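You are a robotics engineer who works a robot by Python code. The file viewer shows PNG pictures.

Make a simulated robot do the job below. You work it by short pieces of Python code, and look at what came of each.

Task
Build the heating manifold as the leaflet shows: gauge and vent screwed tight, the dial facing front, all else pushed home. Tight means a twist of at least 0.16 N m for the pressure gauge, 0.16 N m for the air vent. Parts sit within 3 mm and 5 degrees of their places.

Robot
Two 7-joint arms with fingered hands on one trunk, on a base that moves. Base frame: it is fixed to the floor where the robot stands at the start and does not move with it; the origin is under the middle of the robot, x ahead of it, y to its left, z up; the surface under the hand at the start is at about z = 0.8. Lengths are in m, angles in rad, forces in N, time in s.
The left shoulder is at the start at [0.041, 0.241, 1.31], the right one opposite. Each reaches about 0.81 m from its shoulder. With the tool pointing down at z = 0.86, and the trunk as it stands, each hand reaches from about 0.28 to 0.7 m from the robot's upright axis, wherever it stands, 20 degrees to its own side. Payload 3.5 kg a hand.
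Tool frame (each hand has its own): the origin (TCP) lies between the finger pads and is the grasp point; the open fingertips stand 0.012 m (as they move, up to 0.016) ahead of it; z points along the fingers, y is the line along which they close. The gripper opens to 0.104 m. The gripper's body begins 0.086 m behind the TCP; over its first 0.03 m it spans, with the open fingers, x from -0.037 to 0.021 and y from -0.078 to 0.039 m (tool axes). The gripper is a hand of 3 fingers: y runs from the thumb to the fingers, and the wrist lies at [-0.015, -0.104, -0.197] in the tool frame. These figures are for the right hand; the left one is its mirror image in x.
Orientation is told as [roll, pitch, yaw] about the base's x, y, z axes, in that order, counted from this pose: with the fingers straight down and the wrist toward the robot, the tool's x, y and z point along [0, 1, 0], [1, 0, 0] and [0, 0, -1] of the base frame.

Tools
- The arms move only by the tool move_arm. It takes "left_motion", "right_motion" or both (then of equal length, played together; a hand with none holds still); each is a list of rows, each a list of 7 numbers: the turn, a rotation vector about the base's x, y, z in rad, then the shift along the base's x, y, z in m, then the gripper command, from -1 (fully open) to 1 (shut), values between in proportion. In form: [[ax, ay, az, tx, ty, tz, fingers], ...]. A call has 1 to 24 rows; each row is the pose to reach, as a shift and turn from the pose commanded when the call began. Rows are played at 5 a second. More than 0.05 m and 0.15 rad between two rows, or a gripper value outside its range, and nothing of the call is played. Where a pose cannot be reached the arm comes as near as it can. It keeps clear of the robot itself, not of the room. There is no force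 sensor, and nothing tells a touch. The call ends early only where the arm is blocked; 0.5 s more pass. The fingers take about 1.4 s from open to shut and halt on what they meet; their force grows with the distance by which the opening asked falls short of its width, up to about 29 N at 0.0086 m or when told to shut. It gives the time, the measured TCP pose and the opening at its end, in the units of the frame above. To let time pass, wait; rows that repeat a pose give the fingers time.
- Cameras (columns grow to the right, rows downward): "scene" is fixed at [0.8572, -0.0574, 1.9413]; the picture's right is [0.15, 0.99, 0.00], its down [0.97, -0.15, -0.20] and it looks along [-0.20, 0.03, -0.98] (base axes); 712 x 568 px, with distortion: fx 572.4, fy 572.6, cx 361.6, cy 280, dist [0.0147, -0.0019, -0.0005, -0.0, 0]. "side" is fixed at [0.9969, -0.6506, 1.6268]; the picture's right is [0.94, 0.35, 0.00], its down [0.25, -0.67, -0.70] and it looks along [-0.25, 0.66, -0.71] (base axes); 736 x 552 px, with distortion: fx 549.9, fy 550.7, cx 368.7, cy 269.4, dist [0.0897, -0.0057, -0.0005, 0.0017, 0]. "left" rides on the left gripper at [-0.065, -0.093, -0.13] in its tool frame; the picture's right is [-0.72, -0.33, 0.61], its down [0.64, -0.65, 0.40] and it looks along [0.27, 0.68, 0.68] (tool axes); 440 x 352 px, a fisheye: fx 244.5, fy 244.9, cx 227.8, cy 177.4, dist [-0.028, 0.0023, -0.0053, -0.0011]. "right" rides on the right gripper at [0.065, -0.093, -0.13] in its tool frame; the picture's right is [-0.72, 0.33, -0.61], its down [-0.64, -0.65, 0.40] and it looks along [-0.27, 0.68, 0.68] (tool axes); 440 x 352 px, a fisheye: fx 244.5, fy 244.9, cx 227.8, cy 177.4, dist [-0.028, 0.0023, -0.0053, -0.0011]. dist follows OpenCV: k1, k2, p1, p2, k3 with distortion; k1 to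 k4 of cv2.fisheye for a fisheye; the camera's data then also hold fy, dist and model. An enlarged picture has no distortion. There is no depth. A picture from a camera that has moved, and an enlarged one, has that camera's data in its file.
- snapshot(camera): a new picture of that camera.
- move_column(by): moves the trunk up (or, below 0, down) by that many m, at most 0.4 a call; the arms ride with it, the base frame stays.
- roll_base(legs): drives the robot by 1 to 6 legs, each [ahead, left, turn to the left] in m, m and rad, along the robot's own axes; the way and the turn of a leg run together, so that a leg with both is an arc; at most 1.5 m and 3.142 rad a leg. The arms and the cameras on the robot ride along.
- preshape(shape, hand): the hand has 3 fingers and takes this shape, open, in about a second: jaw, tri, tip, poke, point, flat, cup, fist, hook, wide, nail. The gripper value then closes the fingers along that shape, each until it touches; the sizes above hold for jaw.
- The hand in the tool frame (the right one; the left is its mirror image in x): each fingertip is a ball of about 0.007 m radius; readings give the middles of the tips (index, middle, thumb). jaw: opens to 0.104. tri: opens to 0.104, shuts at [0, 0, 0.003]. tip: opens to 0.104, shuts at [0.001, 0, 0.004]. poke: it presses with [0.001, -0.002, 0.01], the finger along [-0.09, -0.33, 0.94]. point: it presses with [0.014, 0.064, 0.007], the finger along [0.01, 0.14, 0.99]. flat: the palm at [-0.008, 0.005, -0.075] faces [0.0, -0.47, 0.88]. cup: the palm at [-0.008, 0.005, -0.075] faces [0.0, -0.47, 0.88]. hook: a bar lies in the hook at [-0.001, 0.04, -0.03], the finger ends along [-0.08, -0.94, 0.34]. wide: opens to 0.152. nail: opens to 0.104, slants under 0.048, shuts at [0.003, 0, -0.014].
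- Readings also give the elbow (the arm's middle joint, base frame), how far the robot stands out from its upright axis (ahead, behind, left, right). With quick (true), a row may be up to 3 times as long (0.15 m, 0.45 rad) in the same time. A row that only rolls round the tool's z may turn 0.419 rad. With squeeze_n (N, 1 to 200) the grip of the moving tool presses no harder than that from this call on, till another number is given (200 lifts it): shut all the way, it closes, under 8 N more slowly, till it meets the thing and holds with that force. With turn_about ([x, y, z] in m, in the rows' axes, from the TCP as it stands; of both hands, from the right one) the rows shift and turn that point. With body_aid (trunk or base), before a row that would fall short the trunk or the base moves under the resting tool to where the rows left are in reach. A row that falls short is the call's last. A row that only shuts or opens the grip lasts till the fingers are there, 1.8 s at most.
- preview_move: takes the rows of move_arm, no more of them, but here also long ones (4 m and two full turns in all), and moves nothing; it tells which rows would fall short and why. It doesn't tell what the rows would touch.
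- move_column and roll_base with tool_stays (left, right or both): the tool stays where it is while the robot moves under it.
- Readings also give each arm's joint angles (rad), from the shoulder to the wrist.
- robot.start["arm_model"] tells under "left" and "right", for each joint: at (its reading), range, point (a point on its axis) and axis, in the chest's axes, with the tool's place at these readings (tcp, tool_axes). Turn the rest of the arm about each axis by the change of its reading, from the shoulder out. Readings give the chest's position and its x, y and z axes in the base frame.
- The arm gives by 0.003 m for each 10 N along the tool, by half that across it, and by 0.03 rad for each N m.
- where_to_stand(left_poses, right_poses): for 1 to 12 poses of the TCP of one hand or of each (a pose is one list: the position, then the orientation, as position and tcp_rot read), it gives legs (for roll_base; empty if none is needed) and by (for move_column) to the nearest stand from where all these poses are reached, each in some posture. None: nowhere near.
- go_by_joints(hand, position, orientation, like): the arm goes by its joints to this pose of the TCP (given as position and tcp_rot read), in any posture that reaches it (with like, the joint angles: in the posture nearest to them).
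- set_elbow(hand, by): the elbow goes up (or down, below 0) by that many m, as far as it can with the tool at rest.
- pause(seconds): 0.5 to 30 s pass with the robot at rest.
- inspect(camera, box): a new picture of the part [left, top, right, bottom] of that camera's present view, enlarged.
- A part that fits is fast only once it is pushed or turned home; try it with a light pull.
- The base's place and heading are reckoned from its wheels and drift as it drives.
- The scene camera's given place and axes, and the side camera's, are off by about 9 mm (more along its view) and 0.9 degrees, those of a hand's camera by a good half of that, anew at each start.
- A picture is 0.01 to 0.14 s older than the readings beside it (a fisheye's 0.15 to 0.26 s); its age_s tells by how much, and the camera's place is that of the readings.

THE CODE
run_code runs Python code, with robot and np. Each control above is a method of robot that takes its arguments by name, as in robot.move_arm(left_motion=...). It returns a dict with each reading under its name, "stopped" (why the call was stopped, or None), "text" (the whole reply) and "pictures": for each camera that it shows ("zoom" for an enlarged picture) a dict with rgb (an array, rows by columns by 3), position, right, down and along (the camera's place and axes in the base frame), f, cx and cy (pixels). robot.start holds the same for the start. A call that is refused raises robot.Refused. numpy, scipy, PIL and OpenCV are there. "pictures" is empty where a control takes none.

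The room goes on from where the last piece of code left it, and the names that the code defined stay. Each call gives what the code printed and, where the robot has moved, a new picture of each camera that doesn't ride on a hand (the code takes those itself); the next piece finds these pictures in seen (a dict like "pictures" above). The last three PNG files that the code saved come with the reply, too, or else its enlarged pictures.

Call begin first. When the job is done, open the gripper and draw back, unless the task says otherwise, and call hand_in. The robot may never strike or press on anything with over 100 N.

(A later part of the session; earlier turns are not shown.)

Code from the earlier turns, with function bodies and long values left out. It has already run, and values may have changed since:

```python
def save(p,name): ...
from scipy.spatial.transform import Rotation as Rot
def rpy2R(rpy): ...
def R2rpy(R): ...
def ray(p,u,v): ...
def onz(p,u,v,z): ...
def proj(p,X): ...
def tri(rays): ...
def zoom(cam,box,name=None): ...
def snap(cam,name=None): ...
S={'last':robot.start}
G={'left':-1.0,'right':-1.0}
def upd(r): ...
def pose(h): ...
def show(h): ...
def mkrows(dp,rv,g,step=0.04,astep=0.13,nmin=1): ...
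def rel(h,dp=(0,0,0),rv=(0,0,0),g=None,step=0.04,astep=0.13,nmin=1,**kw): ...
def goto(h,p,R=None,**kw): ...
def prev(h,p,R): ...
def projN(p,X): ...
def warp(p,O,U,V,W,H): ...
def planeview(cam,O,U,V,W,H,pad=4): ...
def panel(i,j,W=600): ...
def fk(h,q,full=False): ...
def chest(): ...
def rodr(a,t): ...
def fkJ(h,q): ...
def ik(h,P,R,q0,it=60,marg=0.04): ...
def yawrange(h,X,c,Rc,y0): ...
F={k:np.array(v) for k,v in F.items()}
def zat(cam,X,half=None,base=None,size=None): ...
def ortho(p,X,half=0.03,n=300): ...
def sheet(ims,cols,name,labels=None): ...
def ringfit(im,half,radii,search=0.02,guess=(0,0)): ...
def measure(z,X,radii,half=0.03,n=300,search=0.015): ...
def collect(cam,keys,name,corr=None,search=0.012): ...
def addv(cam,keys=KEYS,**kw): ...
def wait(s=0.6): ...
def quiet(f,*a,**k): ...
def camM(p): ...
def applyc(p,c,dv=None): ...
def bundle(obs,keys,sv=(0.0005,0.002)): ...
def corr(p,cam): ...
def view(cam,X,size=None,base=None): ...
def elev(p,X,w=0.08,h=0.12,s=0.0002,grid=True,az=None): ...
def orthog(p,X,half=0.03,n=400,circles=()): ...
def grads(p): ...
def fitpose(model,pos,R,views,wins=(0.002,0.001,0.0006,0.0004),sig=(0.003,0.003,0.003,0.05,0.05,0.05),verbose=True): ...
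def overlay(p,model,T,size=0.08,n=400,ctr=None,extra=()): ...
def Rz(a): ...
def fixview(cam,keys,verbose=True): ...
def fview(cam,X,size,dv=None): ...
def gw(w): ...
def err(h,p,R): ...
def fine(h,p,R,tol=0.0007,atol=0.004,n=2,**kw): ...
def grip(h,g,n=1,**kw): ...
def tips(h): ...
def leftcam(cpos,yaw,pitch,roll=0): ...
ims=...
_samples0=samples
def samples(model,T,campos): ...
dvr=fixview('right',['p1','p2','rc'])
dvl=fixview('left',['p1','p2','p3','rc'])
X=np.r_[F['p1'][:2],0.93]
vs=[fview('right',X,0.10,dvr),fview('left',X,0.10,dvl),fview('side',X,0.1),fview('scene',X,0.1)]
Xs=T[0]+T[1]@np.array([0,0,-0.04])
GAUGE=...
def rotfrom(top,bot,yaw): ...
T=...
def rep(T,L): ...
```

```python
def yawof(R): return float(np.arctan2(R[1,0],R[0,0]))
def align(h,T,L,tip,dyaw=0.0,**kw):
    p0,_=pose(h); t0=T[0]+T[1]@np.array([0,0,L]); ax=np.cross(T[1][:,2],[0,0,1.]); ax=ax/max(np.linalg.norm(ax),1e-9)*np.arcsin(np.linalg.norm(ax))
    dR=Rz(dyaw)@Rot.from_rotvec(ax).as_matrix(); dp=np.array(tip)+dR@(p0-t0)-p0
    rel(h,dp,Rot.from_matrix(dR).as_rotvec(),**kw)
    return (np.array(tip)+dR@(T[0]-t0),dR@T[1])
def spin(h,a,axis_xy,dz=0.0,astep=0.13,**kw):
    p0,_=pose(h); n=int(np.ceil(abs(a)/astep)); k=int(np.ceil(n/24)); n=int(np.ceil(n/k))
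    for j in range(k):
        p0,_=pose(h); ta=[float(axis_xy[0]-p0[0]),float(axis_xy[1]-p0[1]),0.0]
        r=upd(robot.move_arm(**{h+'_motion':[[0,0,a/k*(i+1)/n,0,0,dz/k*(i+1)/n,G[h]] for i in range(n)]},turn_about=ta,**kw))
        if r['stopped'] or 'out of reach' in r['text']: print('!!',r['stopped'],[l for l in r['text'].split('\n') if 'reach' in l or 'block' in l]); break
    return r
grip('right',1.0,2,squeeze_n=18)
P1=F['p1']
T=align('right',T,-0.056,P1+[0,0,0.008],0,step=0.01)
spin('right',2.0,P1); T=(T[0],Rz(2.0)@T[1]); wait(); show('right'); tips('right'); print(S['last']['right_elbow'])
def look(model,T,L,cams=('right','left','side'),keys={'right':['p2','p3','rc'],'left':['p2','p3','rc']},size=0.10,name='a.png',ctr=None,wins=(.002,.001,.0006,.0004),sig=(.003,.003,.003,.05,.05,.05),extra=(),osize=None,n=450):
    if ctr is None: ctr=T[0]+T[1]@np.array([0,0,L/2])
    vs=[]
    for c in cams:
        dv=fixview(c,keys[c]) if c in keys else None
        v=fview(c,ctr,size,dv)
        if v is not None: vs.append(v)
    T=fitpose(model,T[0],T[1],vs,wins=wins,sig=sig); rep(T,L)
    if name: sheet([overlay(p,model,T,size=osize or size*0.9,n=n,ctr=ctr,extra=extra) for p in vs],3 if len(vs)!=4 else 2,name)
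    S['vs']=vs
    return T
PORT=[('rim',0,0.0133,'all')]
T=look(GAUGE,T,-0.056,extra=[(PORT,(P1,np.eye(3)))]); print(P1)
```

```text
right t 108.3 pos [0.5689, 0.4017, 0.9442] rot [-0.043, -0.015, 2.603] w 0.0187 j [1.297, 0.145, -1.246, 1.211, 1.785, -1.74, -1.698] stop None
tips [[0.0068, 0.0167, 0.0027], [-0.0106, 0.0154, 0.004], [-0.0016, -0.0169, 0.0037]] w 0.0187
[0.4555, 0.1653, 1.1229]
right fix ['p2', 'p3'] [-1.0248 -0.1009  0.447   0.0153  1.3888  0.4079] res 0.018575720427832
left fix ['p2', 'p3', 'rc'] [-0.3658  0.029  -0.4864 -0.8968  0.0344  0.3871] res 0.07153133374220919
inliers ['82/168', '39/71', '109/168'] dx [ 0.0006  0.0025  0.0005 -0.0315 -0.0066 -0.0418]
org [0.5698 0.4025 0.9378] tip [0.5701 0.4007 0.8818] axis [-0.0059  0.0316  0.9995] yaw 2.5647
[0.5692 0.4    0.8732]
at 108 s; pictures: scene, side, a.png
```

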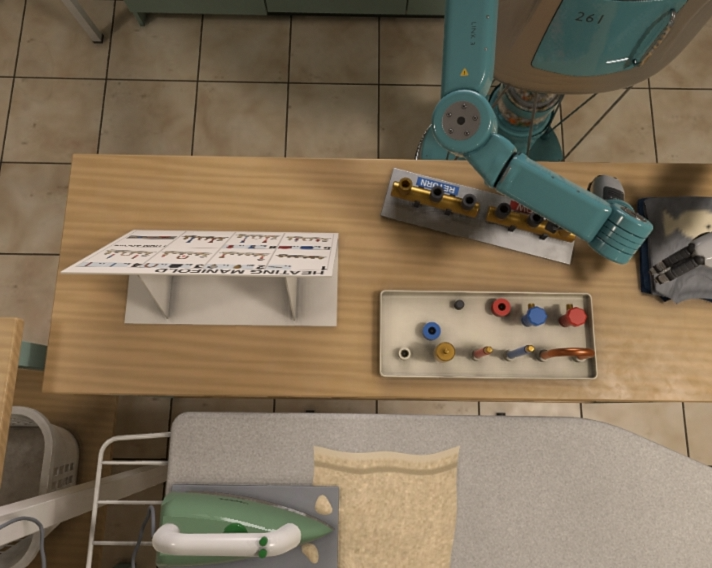

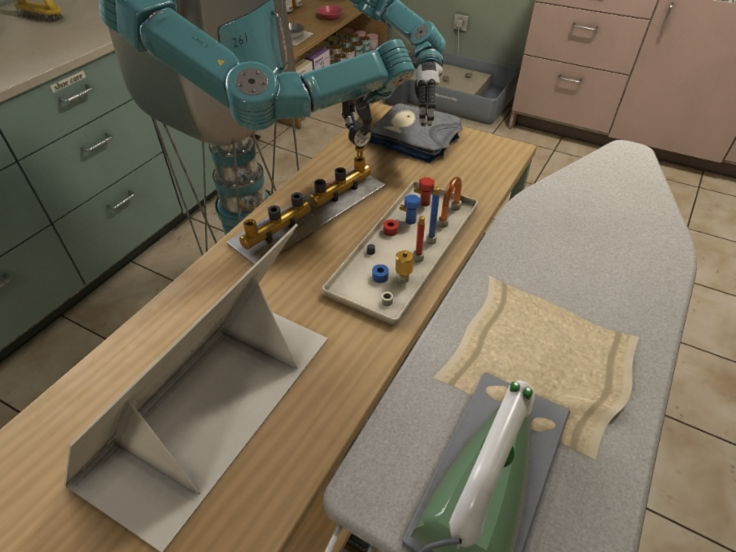

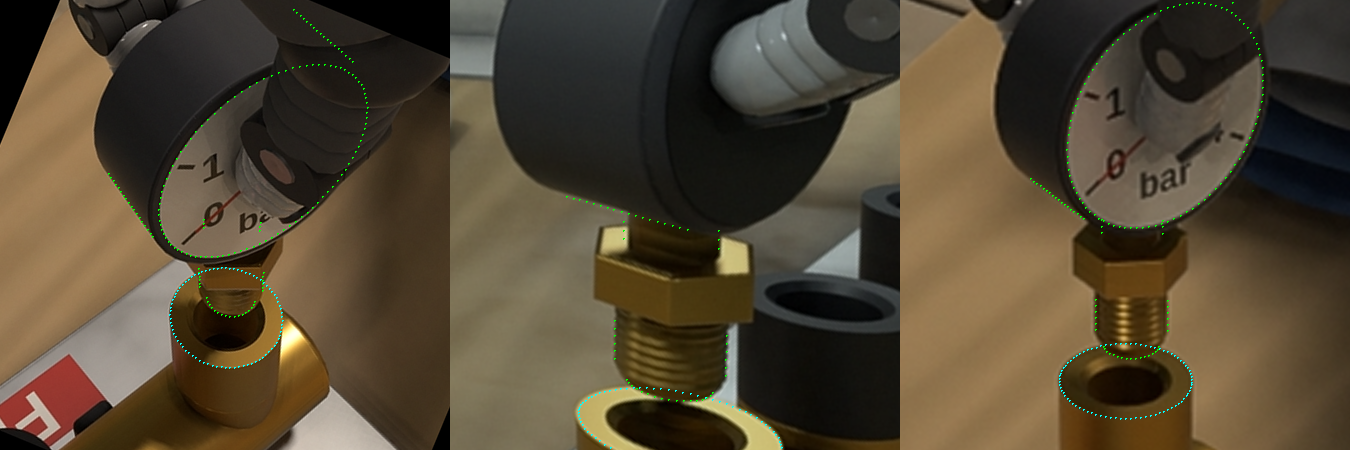

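```python
T=align('right',T,-0.056,P1+[0,0,0.003],0,step=0.004); wait(); show('right')
T=look(GAUGE,T,-0.056,name=None)
T=align('right',T,-0.056,P1+[0,0,0.001],0,step=0.004); wait(); show('right')
z0=pose('right')[0][2]; cz=0
for i in range(6):
    rel('right',[0,0,-0.0015]); wait(0.5); cz-=0.0015
    p,_=pose('right'); lag=p[2]-z0-cz; print(round(cz,4),p,S['last']['right_tcp_rot'],'lag',round(lag,4),S['last']['right_fingertips'])
    if lag>0.0015: break
T=look(GAUGE[:2]+GAUGE[4:],(T[0]+[0,0,p[2]-z0],T[1]),-0.056,extra=[(PORT,(P1,np.eye(3)))])
```

```text
right t 109.5 pos [0.568, 0.3977, 0.937] rot [-0.063, -0.031, 2.601] w 0.0187 j [1.278, 0.162, -1.237, 1.213, 1.789, -1.733, -1.728] stop None
right fix ['p2', 'p3'] [-0.7636  0.8995 -0.6606  0.91    0.5143 -0.4358] res 0.04192591748162947
left fix ['p2', 'p3', 'rc'] [-0.3804 -0.0011 -0.4802 -0.9151 -0.1088  0.5121] res 0.07498798854966685
inliers ['87/168', '39/71', '104/168'] dx [-0.0001 -0.0005 -0.0004 -0.0065 -0.0022  0.0026]
org [0.5691 0.3994 0.9319] tip [0.5692 0.3991 0.8759] axis [-0.0022  0.0065  1.    ] yaw 2.5671
right t 110.7 pos [0.5687, 0.3987, 0.9352] rot [-0.073, -0.035, 2.603] w 0.0189 j [1.271, 0.162, -1.236, 1.21, 1.787, -1.726, -1.737] stop None
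-0.0015 [0.5676 0.3997 0.9346] [-0.073, -0.035, 2.603] lag 0.0009 [[0.0065, 0.0153, 0.0036], [-0.0112, 0.0166, 0.0023], [-0.0002, -0.0171, 0.0033]]
-0.003 [0.5674 0.3987 0.9342] [-0.073, -0.035, 2.603] lag 0.002 [[0.0065, 0.0153, 0.0036], [-0.0112, 0.0166, 0.0023], [-0.0002, -0.0171, 0.0033]]
right fix ['p2', 'p3'] [-0.5281 -0.6383 -0.2613 -0.9551  0.5352 -0.0675] res 0.033393307688971155
left fix ['p2', 'p3', 'rc'] [-0.4526 -0.0842 -0.4801 -0.4032  0.574   0.8528] res 0.07225264575866726
inliers ['74/139', '28/42', '93/139'] dx [ 0.0004  0.     -0.0015  0.003   0.0119 -0.0324]
org [0.5697 0.4    0.9278] tip [0.569  0.4002 0.8718] axis [ 0.0119 -0.0032  0.9999] yaw 2.5346
at 113 s; pictures: scene, side, a.png
```

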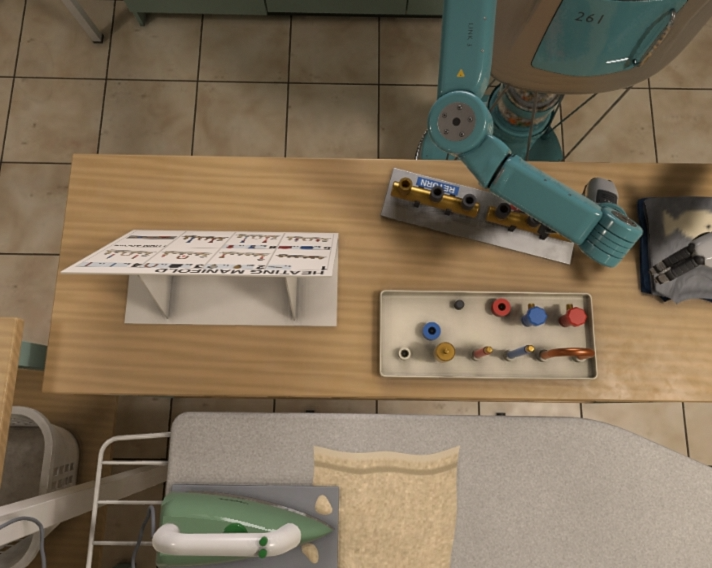

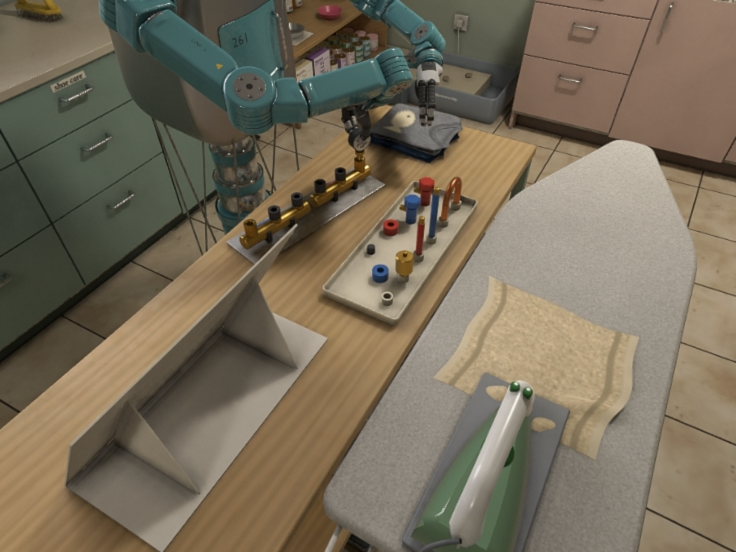

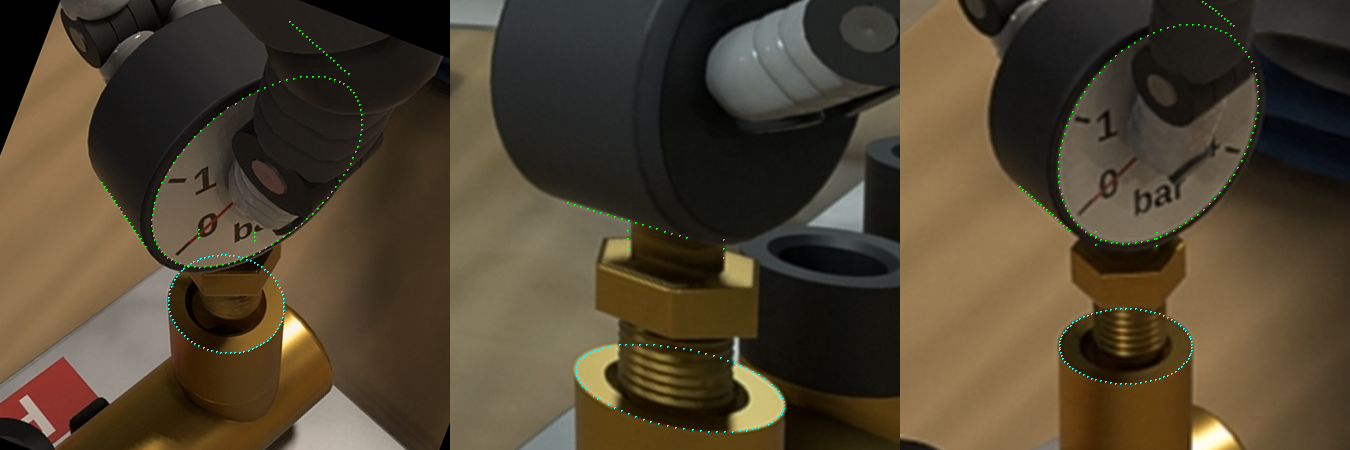

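```python
GH=GAUGE[:2]+GAUGE[4:]
def quicklook(model,T,L,cams=('left','side'),dvs={},size=0.1,name=None,**kw):
    ctr=T[0]+T[1]@np.array([0,0,L/2]); vs=[v for v in [fview(c,ctr,size,dvs.get(c)) for c in cams] if v is not None]
    T=fitpose(model,T[0],T[1],vs,**{**dict(wins=(.003,.002,.001,.0006,.0004),verbose=False),**kw}); rep(T,L); S['vs']=vs
    if name: sheet([overlay(p,model,T,size=size*0.9,n=450,ctr=ctr) for p in vs],len(vs),name)
    return T
dvl=fixview('left',['p2','p3','rc'])
for i in range(5):
    zb=T[0][2]
    rel('right',[0,0,-0.002]); wait(0.5); show('right')
    T=quicklook(GH,(T[0]+[0,0,-0.001],T[1]),-0.056,dvs={'left':dvl},name='a.png')
    if zb-T[0][2]<0.0009: break
tips('right')
```

```text
left fix ['p2', 'p3', 'rc'] [-0.4524 -0.0861 -0.4992 -0.4568  0.5897  0.8701] res 0.07480421013319305
right t 113.7 pos [0.568, 0.3996, 0.9314] rot [-0.073, -0.035, 2.603] w 0.019 j [1.265, 0.161, -1.239, 1.204, 1.78, -1.723, -1.744] stop None
org [0.5696 0.3999 0.9253] tip [0.5684 0.3987 0.8693] axis [0.0214 0.0205 0.9996] yaw 2.5318
right t 114.6 pos [0.5664, 0.3987, 0.9285] rot [-0.073, -0.035, 2.603] w 0.0183 j [1.262, 0.161, -1.241, 1.201, 1.778, -1.719, -1.749] stop None
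org [0.5698 0.4004 0.9231] tip [0.568  0.3977 0.8672] axis [0.032  0.0489 0.9983] yaw 2.5569
right t 115.6 pos [0.5691, 0.3994, 0.9266] rot [-0.073, -0.035, 2.603] w 0.0183 j [1.258, 0.159, -1.243, 1.196, 1.775, -1.717, -1.752] stop None
org [0.5698 0.4002 0.9206] tip [0.5683 0.3974 0.8647] axis [0.0276 0.0499 0.9984] yaw 2.5625
right t 116.7 pos [0.5675, 0.3989, 0.9242] rot [-0.073, -0.035, 2.601] w 0.0182 j [1.255, 0.161, -1.243, 1.197, 1.772, -1.716, -1.754] stop None
org [0.5701 0.3995 0.9189] tip [0.568 0.397 0.863] axis [0.0378 0.0448 0.9983] yaw 2.5673
right t 117.7 pos [0.5675, 0.3991, 0.9239] rot [-0.073, -0.035, 2.601] w 0.0182 j [1.255, 0.161, -1.243, 1.196, 1.772, -1.716, -1.756] stop None
org [0.5701 0.3996 0.9188] tip [0.5681 0.3971 0.8629] axis [0.0359 0.0436 0.9984] yaw 2.5673
tips [[0.0065, 0.0153, 0.0036], [-0.0113, 0.0162, 0.0043], [-0.001, -0.0174, 0.0028]] w 0.0182
at 118 s; pictures: scene, side, a.png
```

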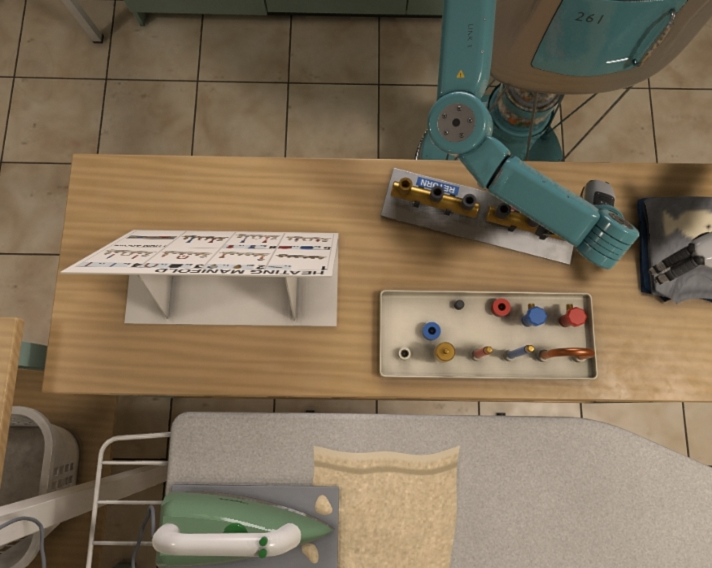

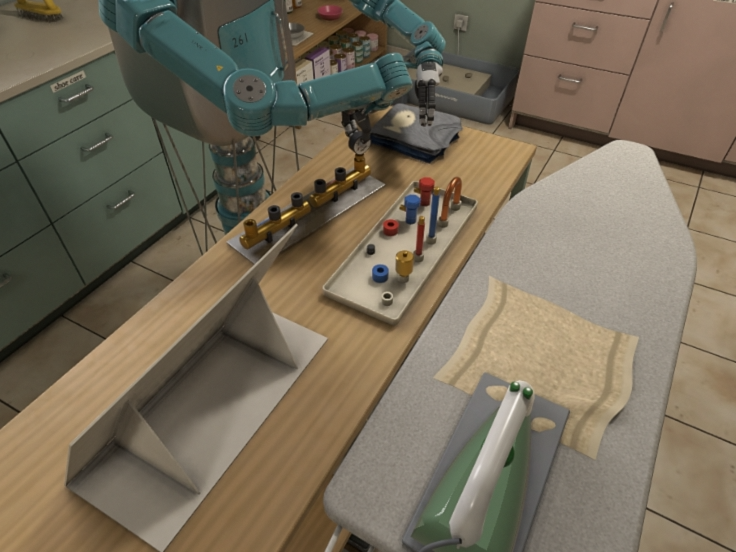

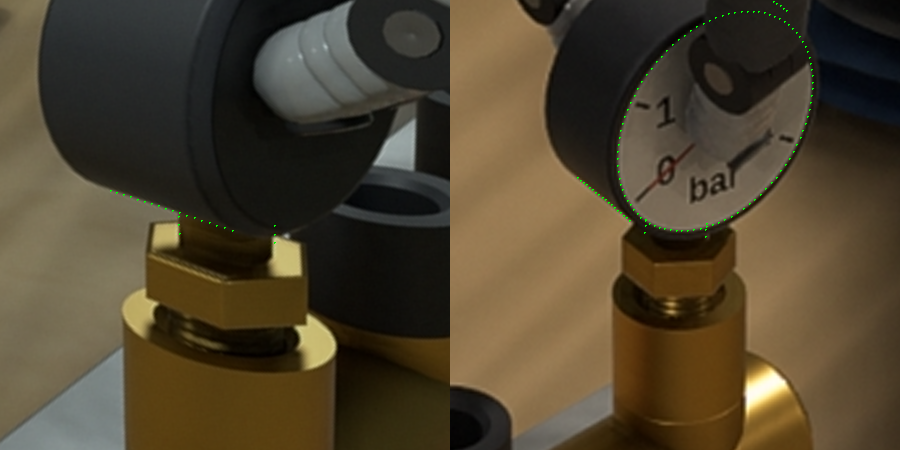

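```python
GSIG=(.001,.001,.003,.003,.003,.1)
def gstate(T,dyaw,name=None,cams=('right','left','side')):
    ctr=np.r_[P1[:2],T[0][2]-0.015]; vs=[]
    for c in cams:
        dv=dvl if c=='left' else (quiet(fixview,'right',['p2','p3','rc']) if c=='right' else None)
        vs.append(fview(c,ctr,0.1,dv))
    T=fitpose(GH,np.r_[P1[:2],T[0][2]],Rz(yawof(T[1])+dyaw),vs,wins=(.003,.002,.001,.0006,.0004),sig=GSIG); rep(T,-0.056)
    if name: sheet([overlay(p,GH,T,size=0.09,n=450,ctr=ctr,extra=[(PORT,(P1,np.eye(3)))]) for p in vs],len(vs),name)
    return T
for i,nm in enumerate(['a.png','b.png']):
    spin('right',-1.0,P1,dz=-0.0002,astep=0.1); wait(); show('right'); tips('right')
    T=gstate(T,-1.0,nm)
```

```text
right t 120.7 pos [0.5663, 0.401, 0.9247] rot [-0.071, -0.039, 1.606] w 0.0187 j [1.089, 0.478, -1.171, 1.756, 1.442, -1.161, -0.702] stop None
tips [[0.0062, 0.0152, 0.0028], [-0.0113, 0.0162, 0.0043], [-0.001, -0.0174, 0.0028]] w 0.0187
inliers ['75/139', '19/42', '82/139'] dx [-0.     -0.0014 -0.      0.0062 -0.0002  0.0299]
org [0.5692 0.3986 0.9188] tip [0.5692 0.3989 0.8628] axis [-0.0001 -0.0062  1.    ] yaw 1.5972
right t 123.7 pos [0.57, 0.4019, 0.9234] rot [-0.07, -0.036, 0.604] w 0.0187 j [0.916, 0.436, -1.162, 2.096, 0.522, -1.384, 0.593] stop None
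tips [[0.0062, 0.0152, 0.0028], [-0.0111, 0.0159, 0.0029], [0.0006, -0.0177, 0.002]] w 0.0187
inliers ['76/139', '25/42', '74/139'] dx [-0.001  -0.0008 -0.0007 -0.0008  0.0013 -0.0032]
org [0.5682 0.3992 0.918 ] tip [0.5681 0.3992 0.862 ] axis [0.0013 0.0008 1.    ] yaw 0.594
at 124 s; pictures: scene, side, a.png, b.png
```

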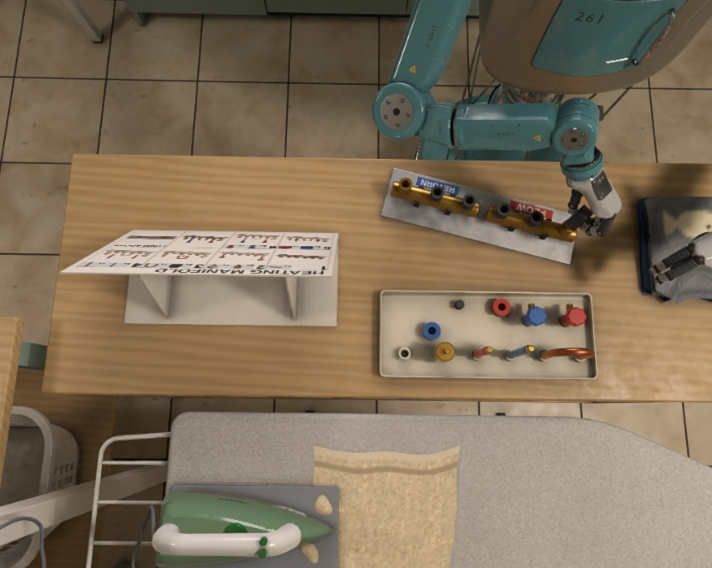

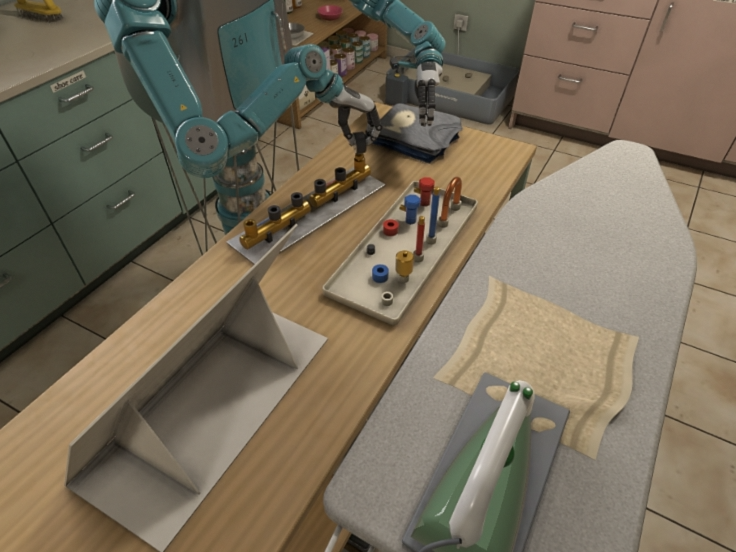

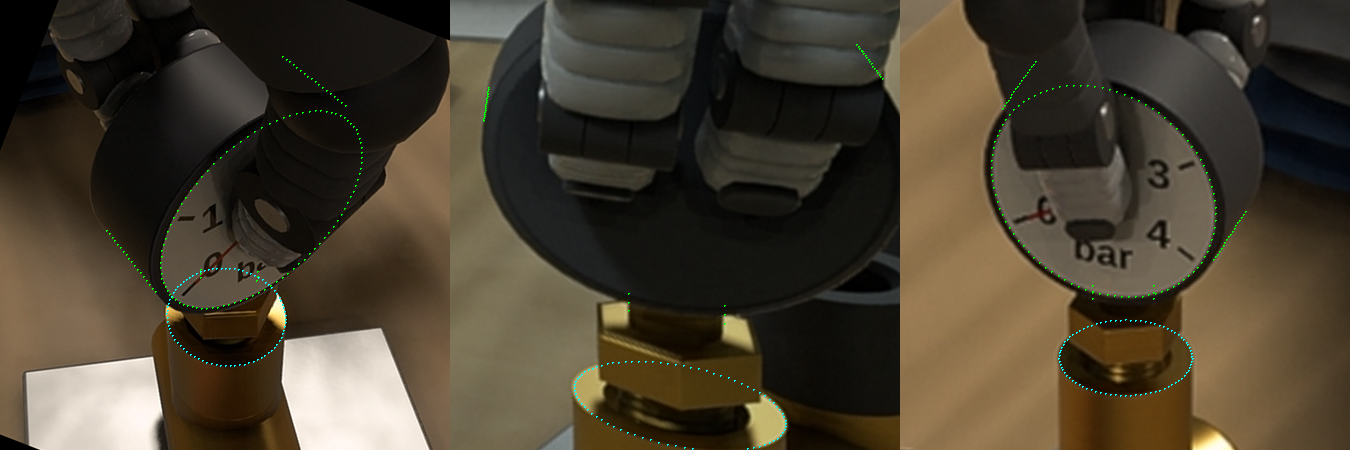

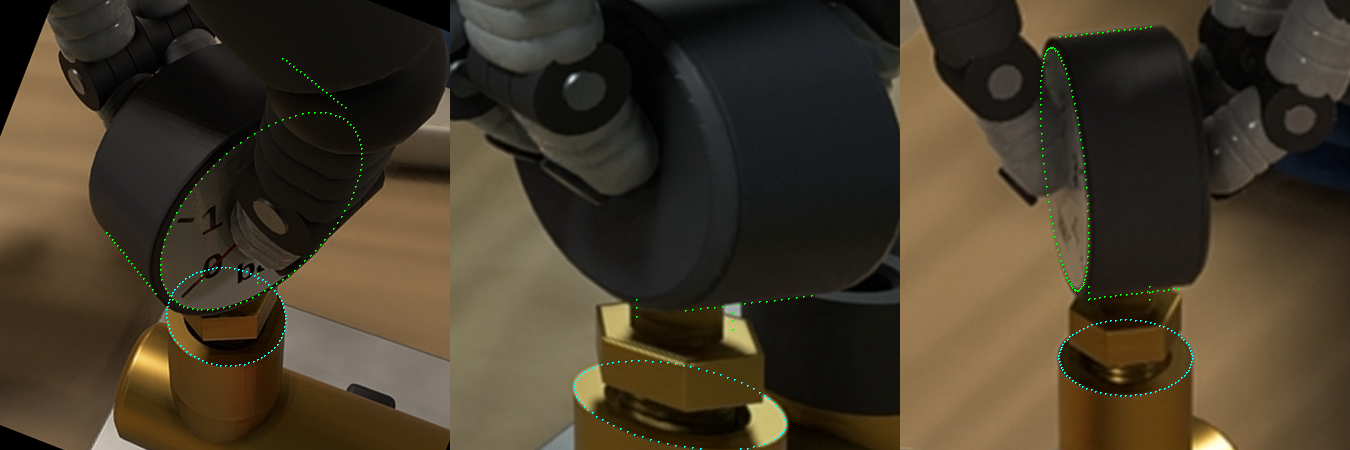

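```python
GAPS=[]
def gapview(Pp,cam='left',dv=None,dz=0.004):
    X=Pp+[0,0,dz]; v=fview(cam,X,0.04,dv); return elev(v,X,w=0.036,h=0.03,s=0.0001)
GAPS.append(gapview(P1,dv=dvl))
spin('right',-1.0,P1,dz=-0.0003,astep=0.1); wait(); show('right'); tips('right')
T=gstate(T,-1.0,'a.png')
GAPS.append(gapview(P1,dv=dvl)); sheet(GAPS,4,'b.png')
```

```text
right t 126.8 pos [0.5701, 0.4014, 0.9227] rot [-0.073, -0.039, -0.399] w 0.0186 j [1.122, 0.145, -1.442, 1.923, 0.372, -2.018, 1.674] stop None
tips [[0.0055, 0.0154, 0.004], [-0.0104, 0.0165, 0.0037], [0.0008, -0.0167, 0.0033]] w 0.0186
inliers ['77/139', '71/139', '17/42'] dx [-0.0012  0.0009 -0.0002  0.0004  0.0003 -0.0324]
org [0.568  0.4009 0.9179] tip [0.568  0.4009 0.8619] axis [ 0.0003 -0.0004  1.    ] yaw -0.4383
at 127 s; pictures: scene, side, a.png, b.png
```

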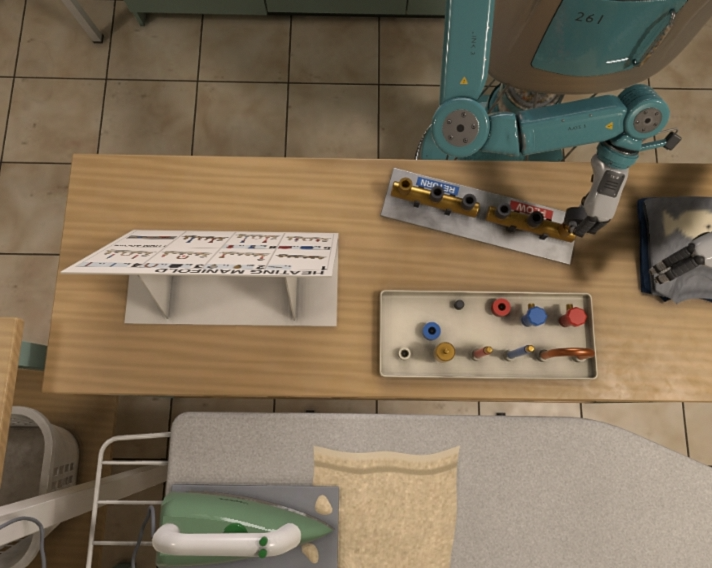

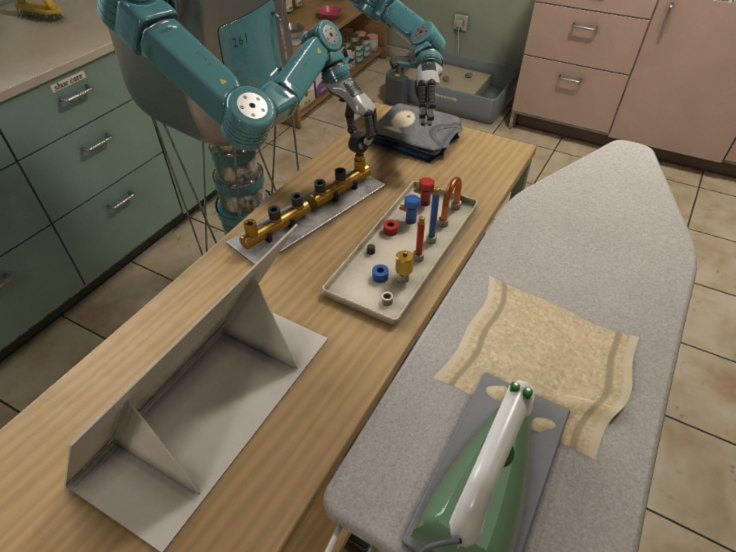

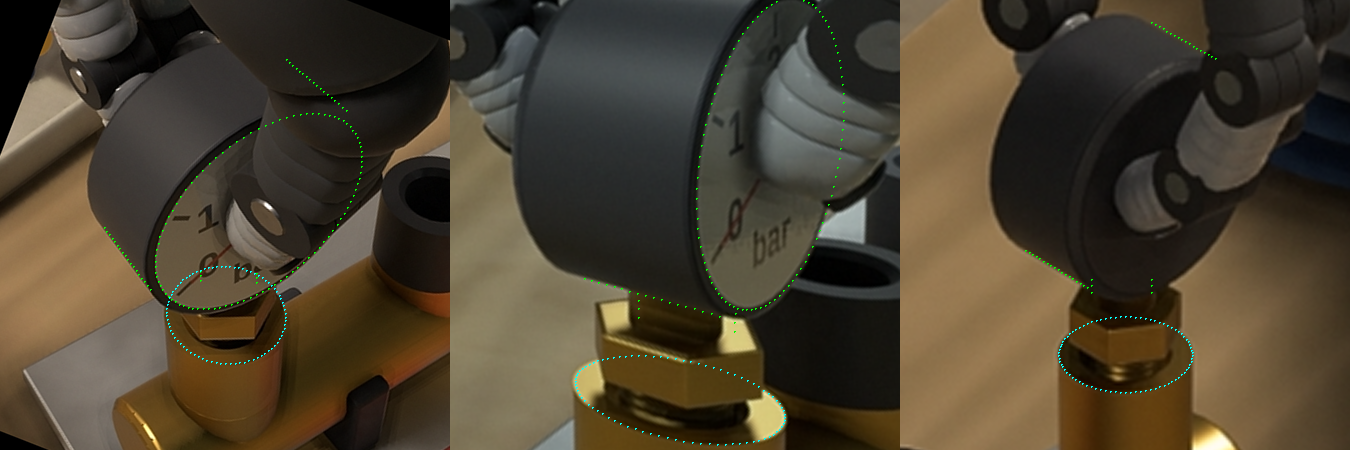

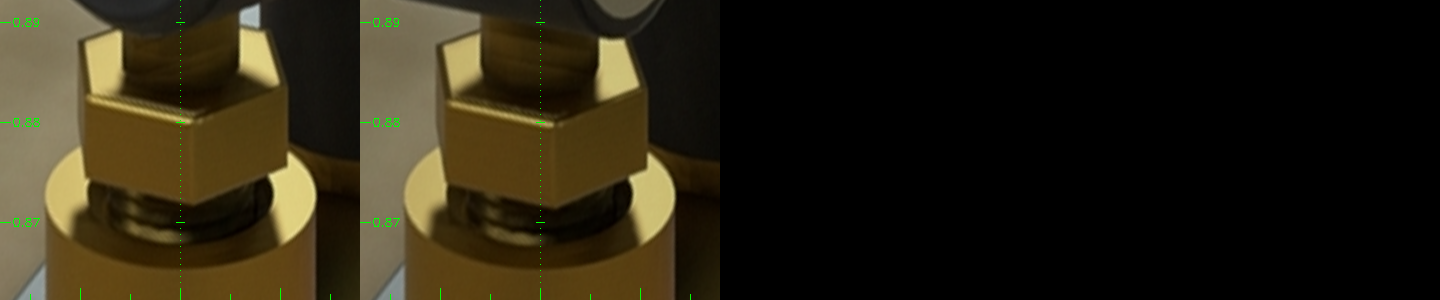

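```python
GAUGE[0]=('circ',(-0.0123,0,0),(-1,0,0),0.0232); GH=GAUGE[:2]+GAUGE[4:]
def yaw_now(h): return S['last'][h+'_tcp_rot'][2]
rel('right',[0,0,0.002]); grip('right',gw(0.03)); grip('right',gw(0.075)); 
goto('right',[*P1[:2],0.924],[0,0,-0.3]); wait()
T=gstate(T,0,None); 
gy=yawof(T[1])
spin('right',gy+np.pi-(-0.3),P1)
fine('right',[*P1[:2],0.923],[0,0,gy+np.pi],tol=0.0012,atol=0.008,n=1)
grip('right',gw(0.034)); grip('right',1.0,2,squeeze_n=8); grip('right',1.0,1,squeeze_n=18); tips('right'); show('right')
spin('right',-3.0,P1,dz=-0.001,astep=0.13); wait(); show('right'); tips('right')
T=gstate(T,-3.0,'a.png')
GAPS.append(gapview(P1,dv=dvl)); sheet(GAPS,4,'b.png')
```

```text
inliers ['48/139', '102/139', '21/42'] dx [-0.0002 -0.0002 -0.     -0.     -0.0024 -0.0042]
org [0.569  0.3998 0.9178] tip [0.5692 0.3998 0.8618] axis [-0.0024  0.      1.    ] yaw -0.4425
right t 137.3 pos [0.5689, 0.3995, 0.9232] rot [0.004, 0.001, 2.696] w 0.0748 j [1.41, 0.099, -1.504, 1.1, 1.936, -1.67, -1.843] stop None
tips [[0.0063, 0.0149, 0.0045], [-0.0111, 0.0164, 0.0039], [0.0001, -0.0169, 0.0034]] w 0.0196
right t 140.8 pos [0.5685, 0.3996, 0.923] rot [0.005, -0.001, 2.696] w 0.0196 j [1.41, 0.099, -1.504, 1.1, 1.936, -1.67, -1.843] stop None
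right t 146.6 pos [0.5689, 0.4004, 0.9226] rot [0.01, 0.004, -0.303] w 0.0186 j [1.159, 0.246, -1.457, 2.004, 0.447, -1.866, 1.676] stop None
tips [[0.0063, 0.0149, 0.0045], [-0.011, 0.0161, 0.0039], [0.001, -0.0178, 0.003]] w 0.0186
inliers ['18/42', '24/42', '84/139'] dx [-0.0001  0.0001 -0.0008  0.0004  0.0054 -0.0108]
org [0.5691 0.4001 0.9171] tip [0.5688 0.4001 0.8611] axis [ 0.0054 -0.0004  1.    ] yaw 2.8298
at 147 s; pictures: scene, side, a.png, b.png
```

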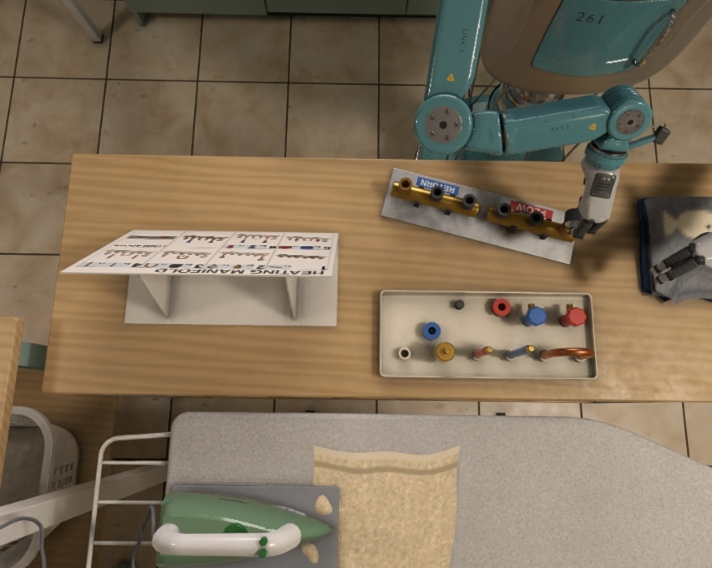

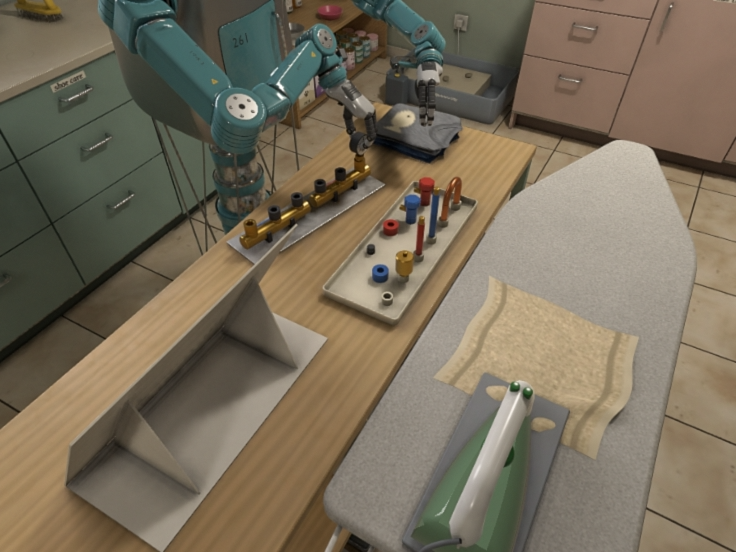

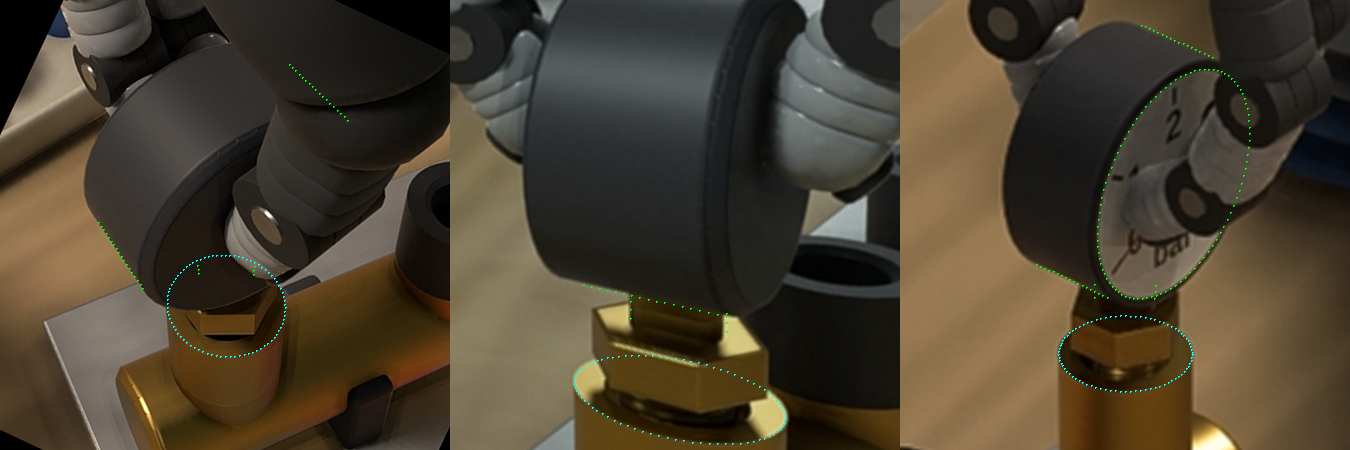

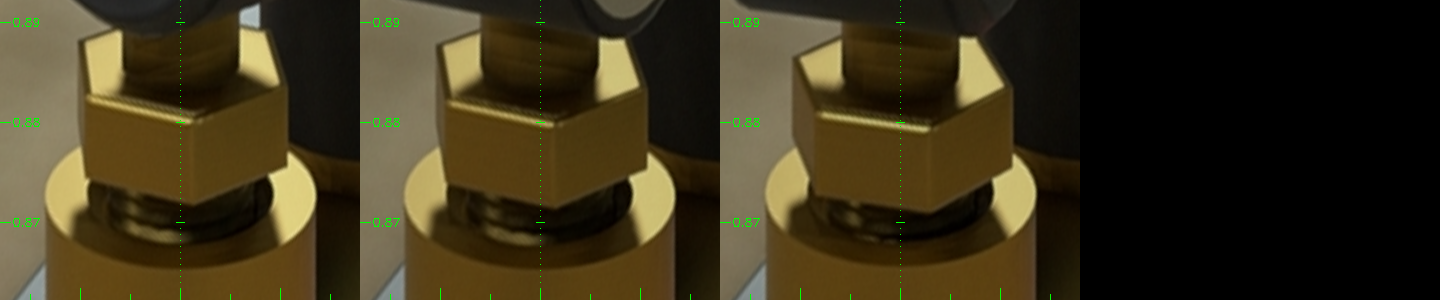

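```python
_samples1=samples
def samples(model,T,campos):
    pos,R=T; c=R.T@(campos-pos); m2=[]
    for m in model:
        if m[0]=='hex':
            _,z0,z1,r=m[:4]; parts=m[4] if len(m)>4 else 'btv'
            cs=[np.array([r*np.cos(k*np.pi/3),r*np.sin(k*np.pi/3)]) for k in range(7)]
            for k in range(6):
                mid=(cs[k]+cs[k+1])/2
                if (c[:2]-mid)@mid/np.linalg.norm(mid)/np.linalg.norm(c[:2]-mid)>0.15:
                    a=cs[k]*0.9+cs[k+1]*0.1;b=cs[k]*0.1+cs[k+1]*0.9
                    if 'b' in parts: m2.append(('line',(*a,z0),(*b,z0)))
                    if 't' in parts: m2.append(('line',(*a,z1),(*b,z1)))
                    if 'v' in parts:
                        for q in (cs[k],cs[k+1]): m2.append(('line',(*q,z0+0.001),(*q,z1-0.001)))
        else: m2.append(m)
    return _samples1(m2,T,campos)
GH=GAUGE[:2]+GAUGE[4:]+[('hex',-0.041,-0.033,0.011)]
def gq(T,dyaw,name=None):
    ctr=np.r_[P1[:2],T[0][2]-0.015]; vs=[fview('left',ctr,0.1,dvl),fview('side',ctr,0.1)]
    T=fitpose(GH,np.r_[P1[:2],T[0][2]],Rz(yawof(T[1])+dyaw),vs,wins=(.002,.001,.0006,.0004),sig=(.0005,.0005,.002,.002,.002,.1),verbose=False)
    lag=(yawof(T[1])-yaw_now('right')+np.pi/2)%np.pi-np.pi/2
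    print('gauge',T[0],'yaw %.3f hand %.3f lag %.3f'%(yawof(T[1]),yaw_now('right'),lag),S['last']['right_fingertips'],S['last']['right_grip_width'])
    if name: sheet([overlay(p,GH,T,size=0.09,n=450,ctr=ctr,extra=[(PORT,(P1,np.eye(3)))]) for p in vs],len(vs),name)
    return T,lag
def regrip(T,sq=18):
    grip('right',gw(0.03)); grip('right',gw(0.075)); 
    gy=yawof(T[1]); y0=yaw_now('right'); y1=gy%np.pi
    if y1<1.0: y1+=np.pi
    spin('right',y1-y0,P1)
    fine('right',[*P1[:2],T[0][2]+0.005],[0,0,y1],tol=0.0012,atol=0.008,n=1)
    grip('right',gw(0.034)); grip('right',1.0,2,squeeze_n=8); grip('right',1.0,1,squeeze_n=sq)
def stroke(T,yend,seg=0.55):
    while yaw_now('right')>yend+0.02:
        a=max(-seg,yend-yaw_now('right'))
        spin('right',a,P1,dz=a*0.00022); wait(0.5)
        T,lag=gq(T,a,'a.png')
        if lag>0.06: print('LAG'); break
    return T
T,lag=gq(T,0)
regrip(T); T=stroke(T,-0.31)
GAPS.append(gapview(P1,dv=dvl)); sheet(GAPS,4,'b.png')
```

```text
gauge [0.5695 0.3998 0.9173] yaw 2.820 hand -0.303 lag -0.019 [[0.0063, 0.0149, 0.0045], [-0.011, 0.0161, 0.0039], [0.001, -0.0178, 0.003]] 0.0186
right t 158.5 pos [0.5699, 0.3987, 0.9219] rot [-0.002, 0.001, 2.819] w 0.0766 j [1.431, 0.058, -1.543, 1.052, 1.944, -1.714, -1.962] stop None
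gauge [0.5693 0.3997 0.9173] yaw 2.336 hand 2.274 lag 0.062 [[0.0066, 0.0163, 0.0037], [-0.0114, 0.0178, 0.0038], [-0.0006, -0.017, 0.0016]] 0.0195
LAG
at 164 s; pictures: scene, side, a.png, b.png
```

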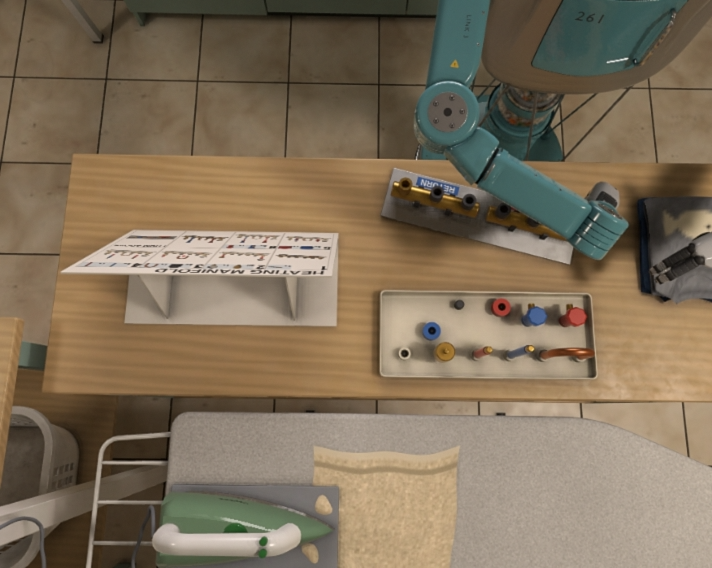

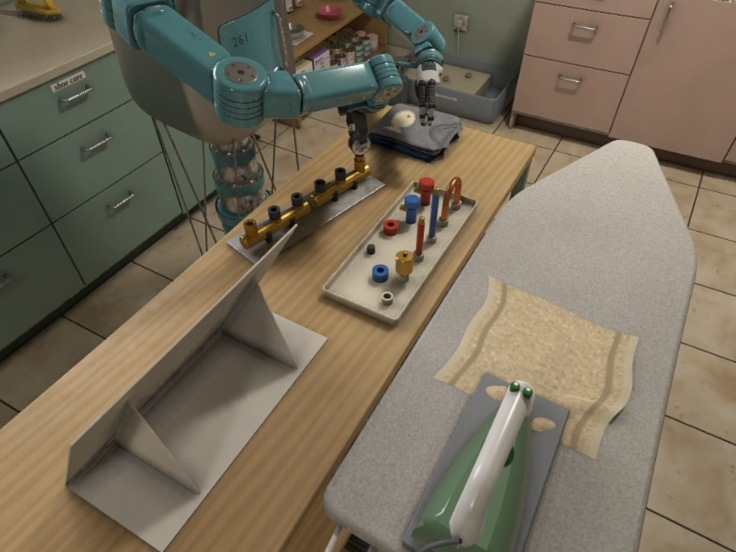

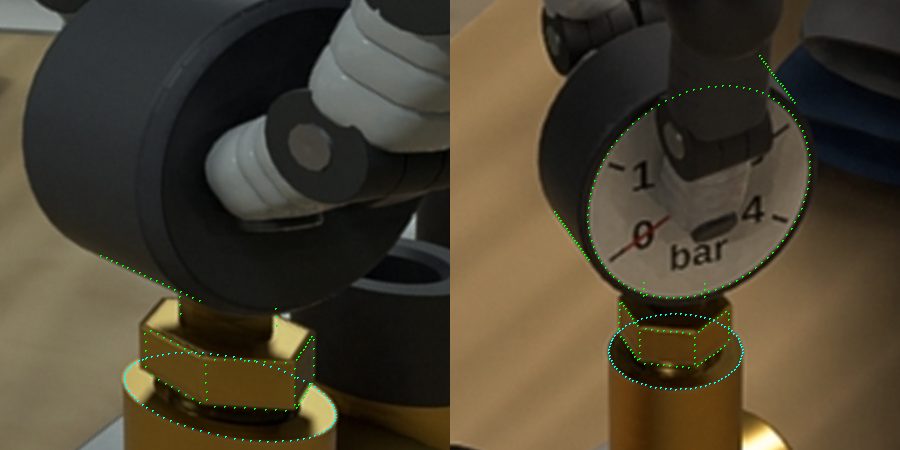

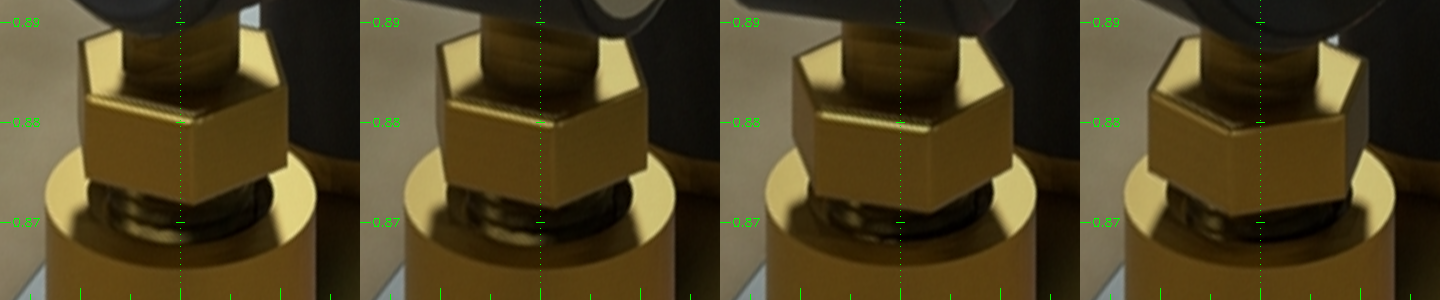

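```python
def stroke(T,yend,seg=0.5,maxlag=0.15):
    lag0=(yawof(T[1])-yaw_now('right')+np.pi/2)%np.pi-np.pi/2
    while yaw_now('right')>yend+0.02:
        a=max(-seg,yend-yaw_now('right'))
        spin('right',a,P1,dz=a*0.00022); wait(0.5)
        T,lag=gq(T,a,'a.png')
        if lag>maxlag: print('LAG'); break
    return T
T=stroke(T,-0.25)
GAPS.append(gapview(P1,dv=dvl)); sheet(GAPS[-4:],4,'b.png')
```

```text
gauge [0.5694 0.3995 0.9173] yaw 1.802 hand 1.770 lag 0.032 [[0.0066, 0.0163, 0.0037], [-0.0114, 0.0178, 0.0038], [0.0002, -0.0173, 0.0034]] 0.0185
gauge [0.5691 0.3996 0.917 ] yaw 1.296 hand 1.274 lag 0.022 [[0.0066, 0.0163, 0.0037], [-0.0114, 0.0178, 0.0038], [0.0017, -0.0168, 0.0031]] 0.0193
gauge [0.5689 0.3999 0.9169] yaw 0.779 hand 0.772 lag 0.007 [[0.0048, 0.0163, 0.0041], [-0.0114, 0.0178, 0.0038], [0.0014, -0.0174, 0.0039]] 0.0187
gauge [0.5692 0.4    0.9163] yaw 0.318 hand 0.272 lag 0.046 [[0.0048, 0.0163, 0.0041], [-0.0114, 0.0178, 0.0038], [0.0001, -0.0166, 0.0012]] 0.0187
gauge [0.5694 0.3996 0.9161] yaw -0.181 hand -0.230 lag 0.049 [[0.0048, 0.0163, 0.0041], [-0.0114, 0.0178, 0.0038], [-0.0008, -0.0171, 0.0027]] 0.0183
at 172 s; pictures: scene, side, a.png, b.png
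```

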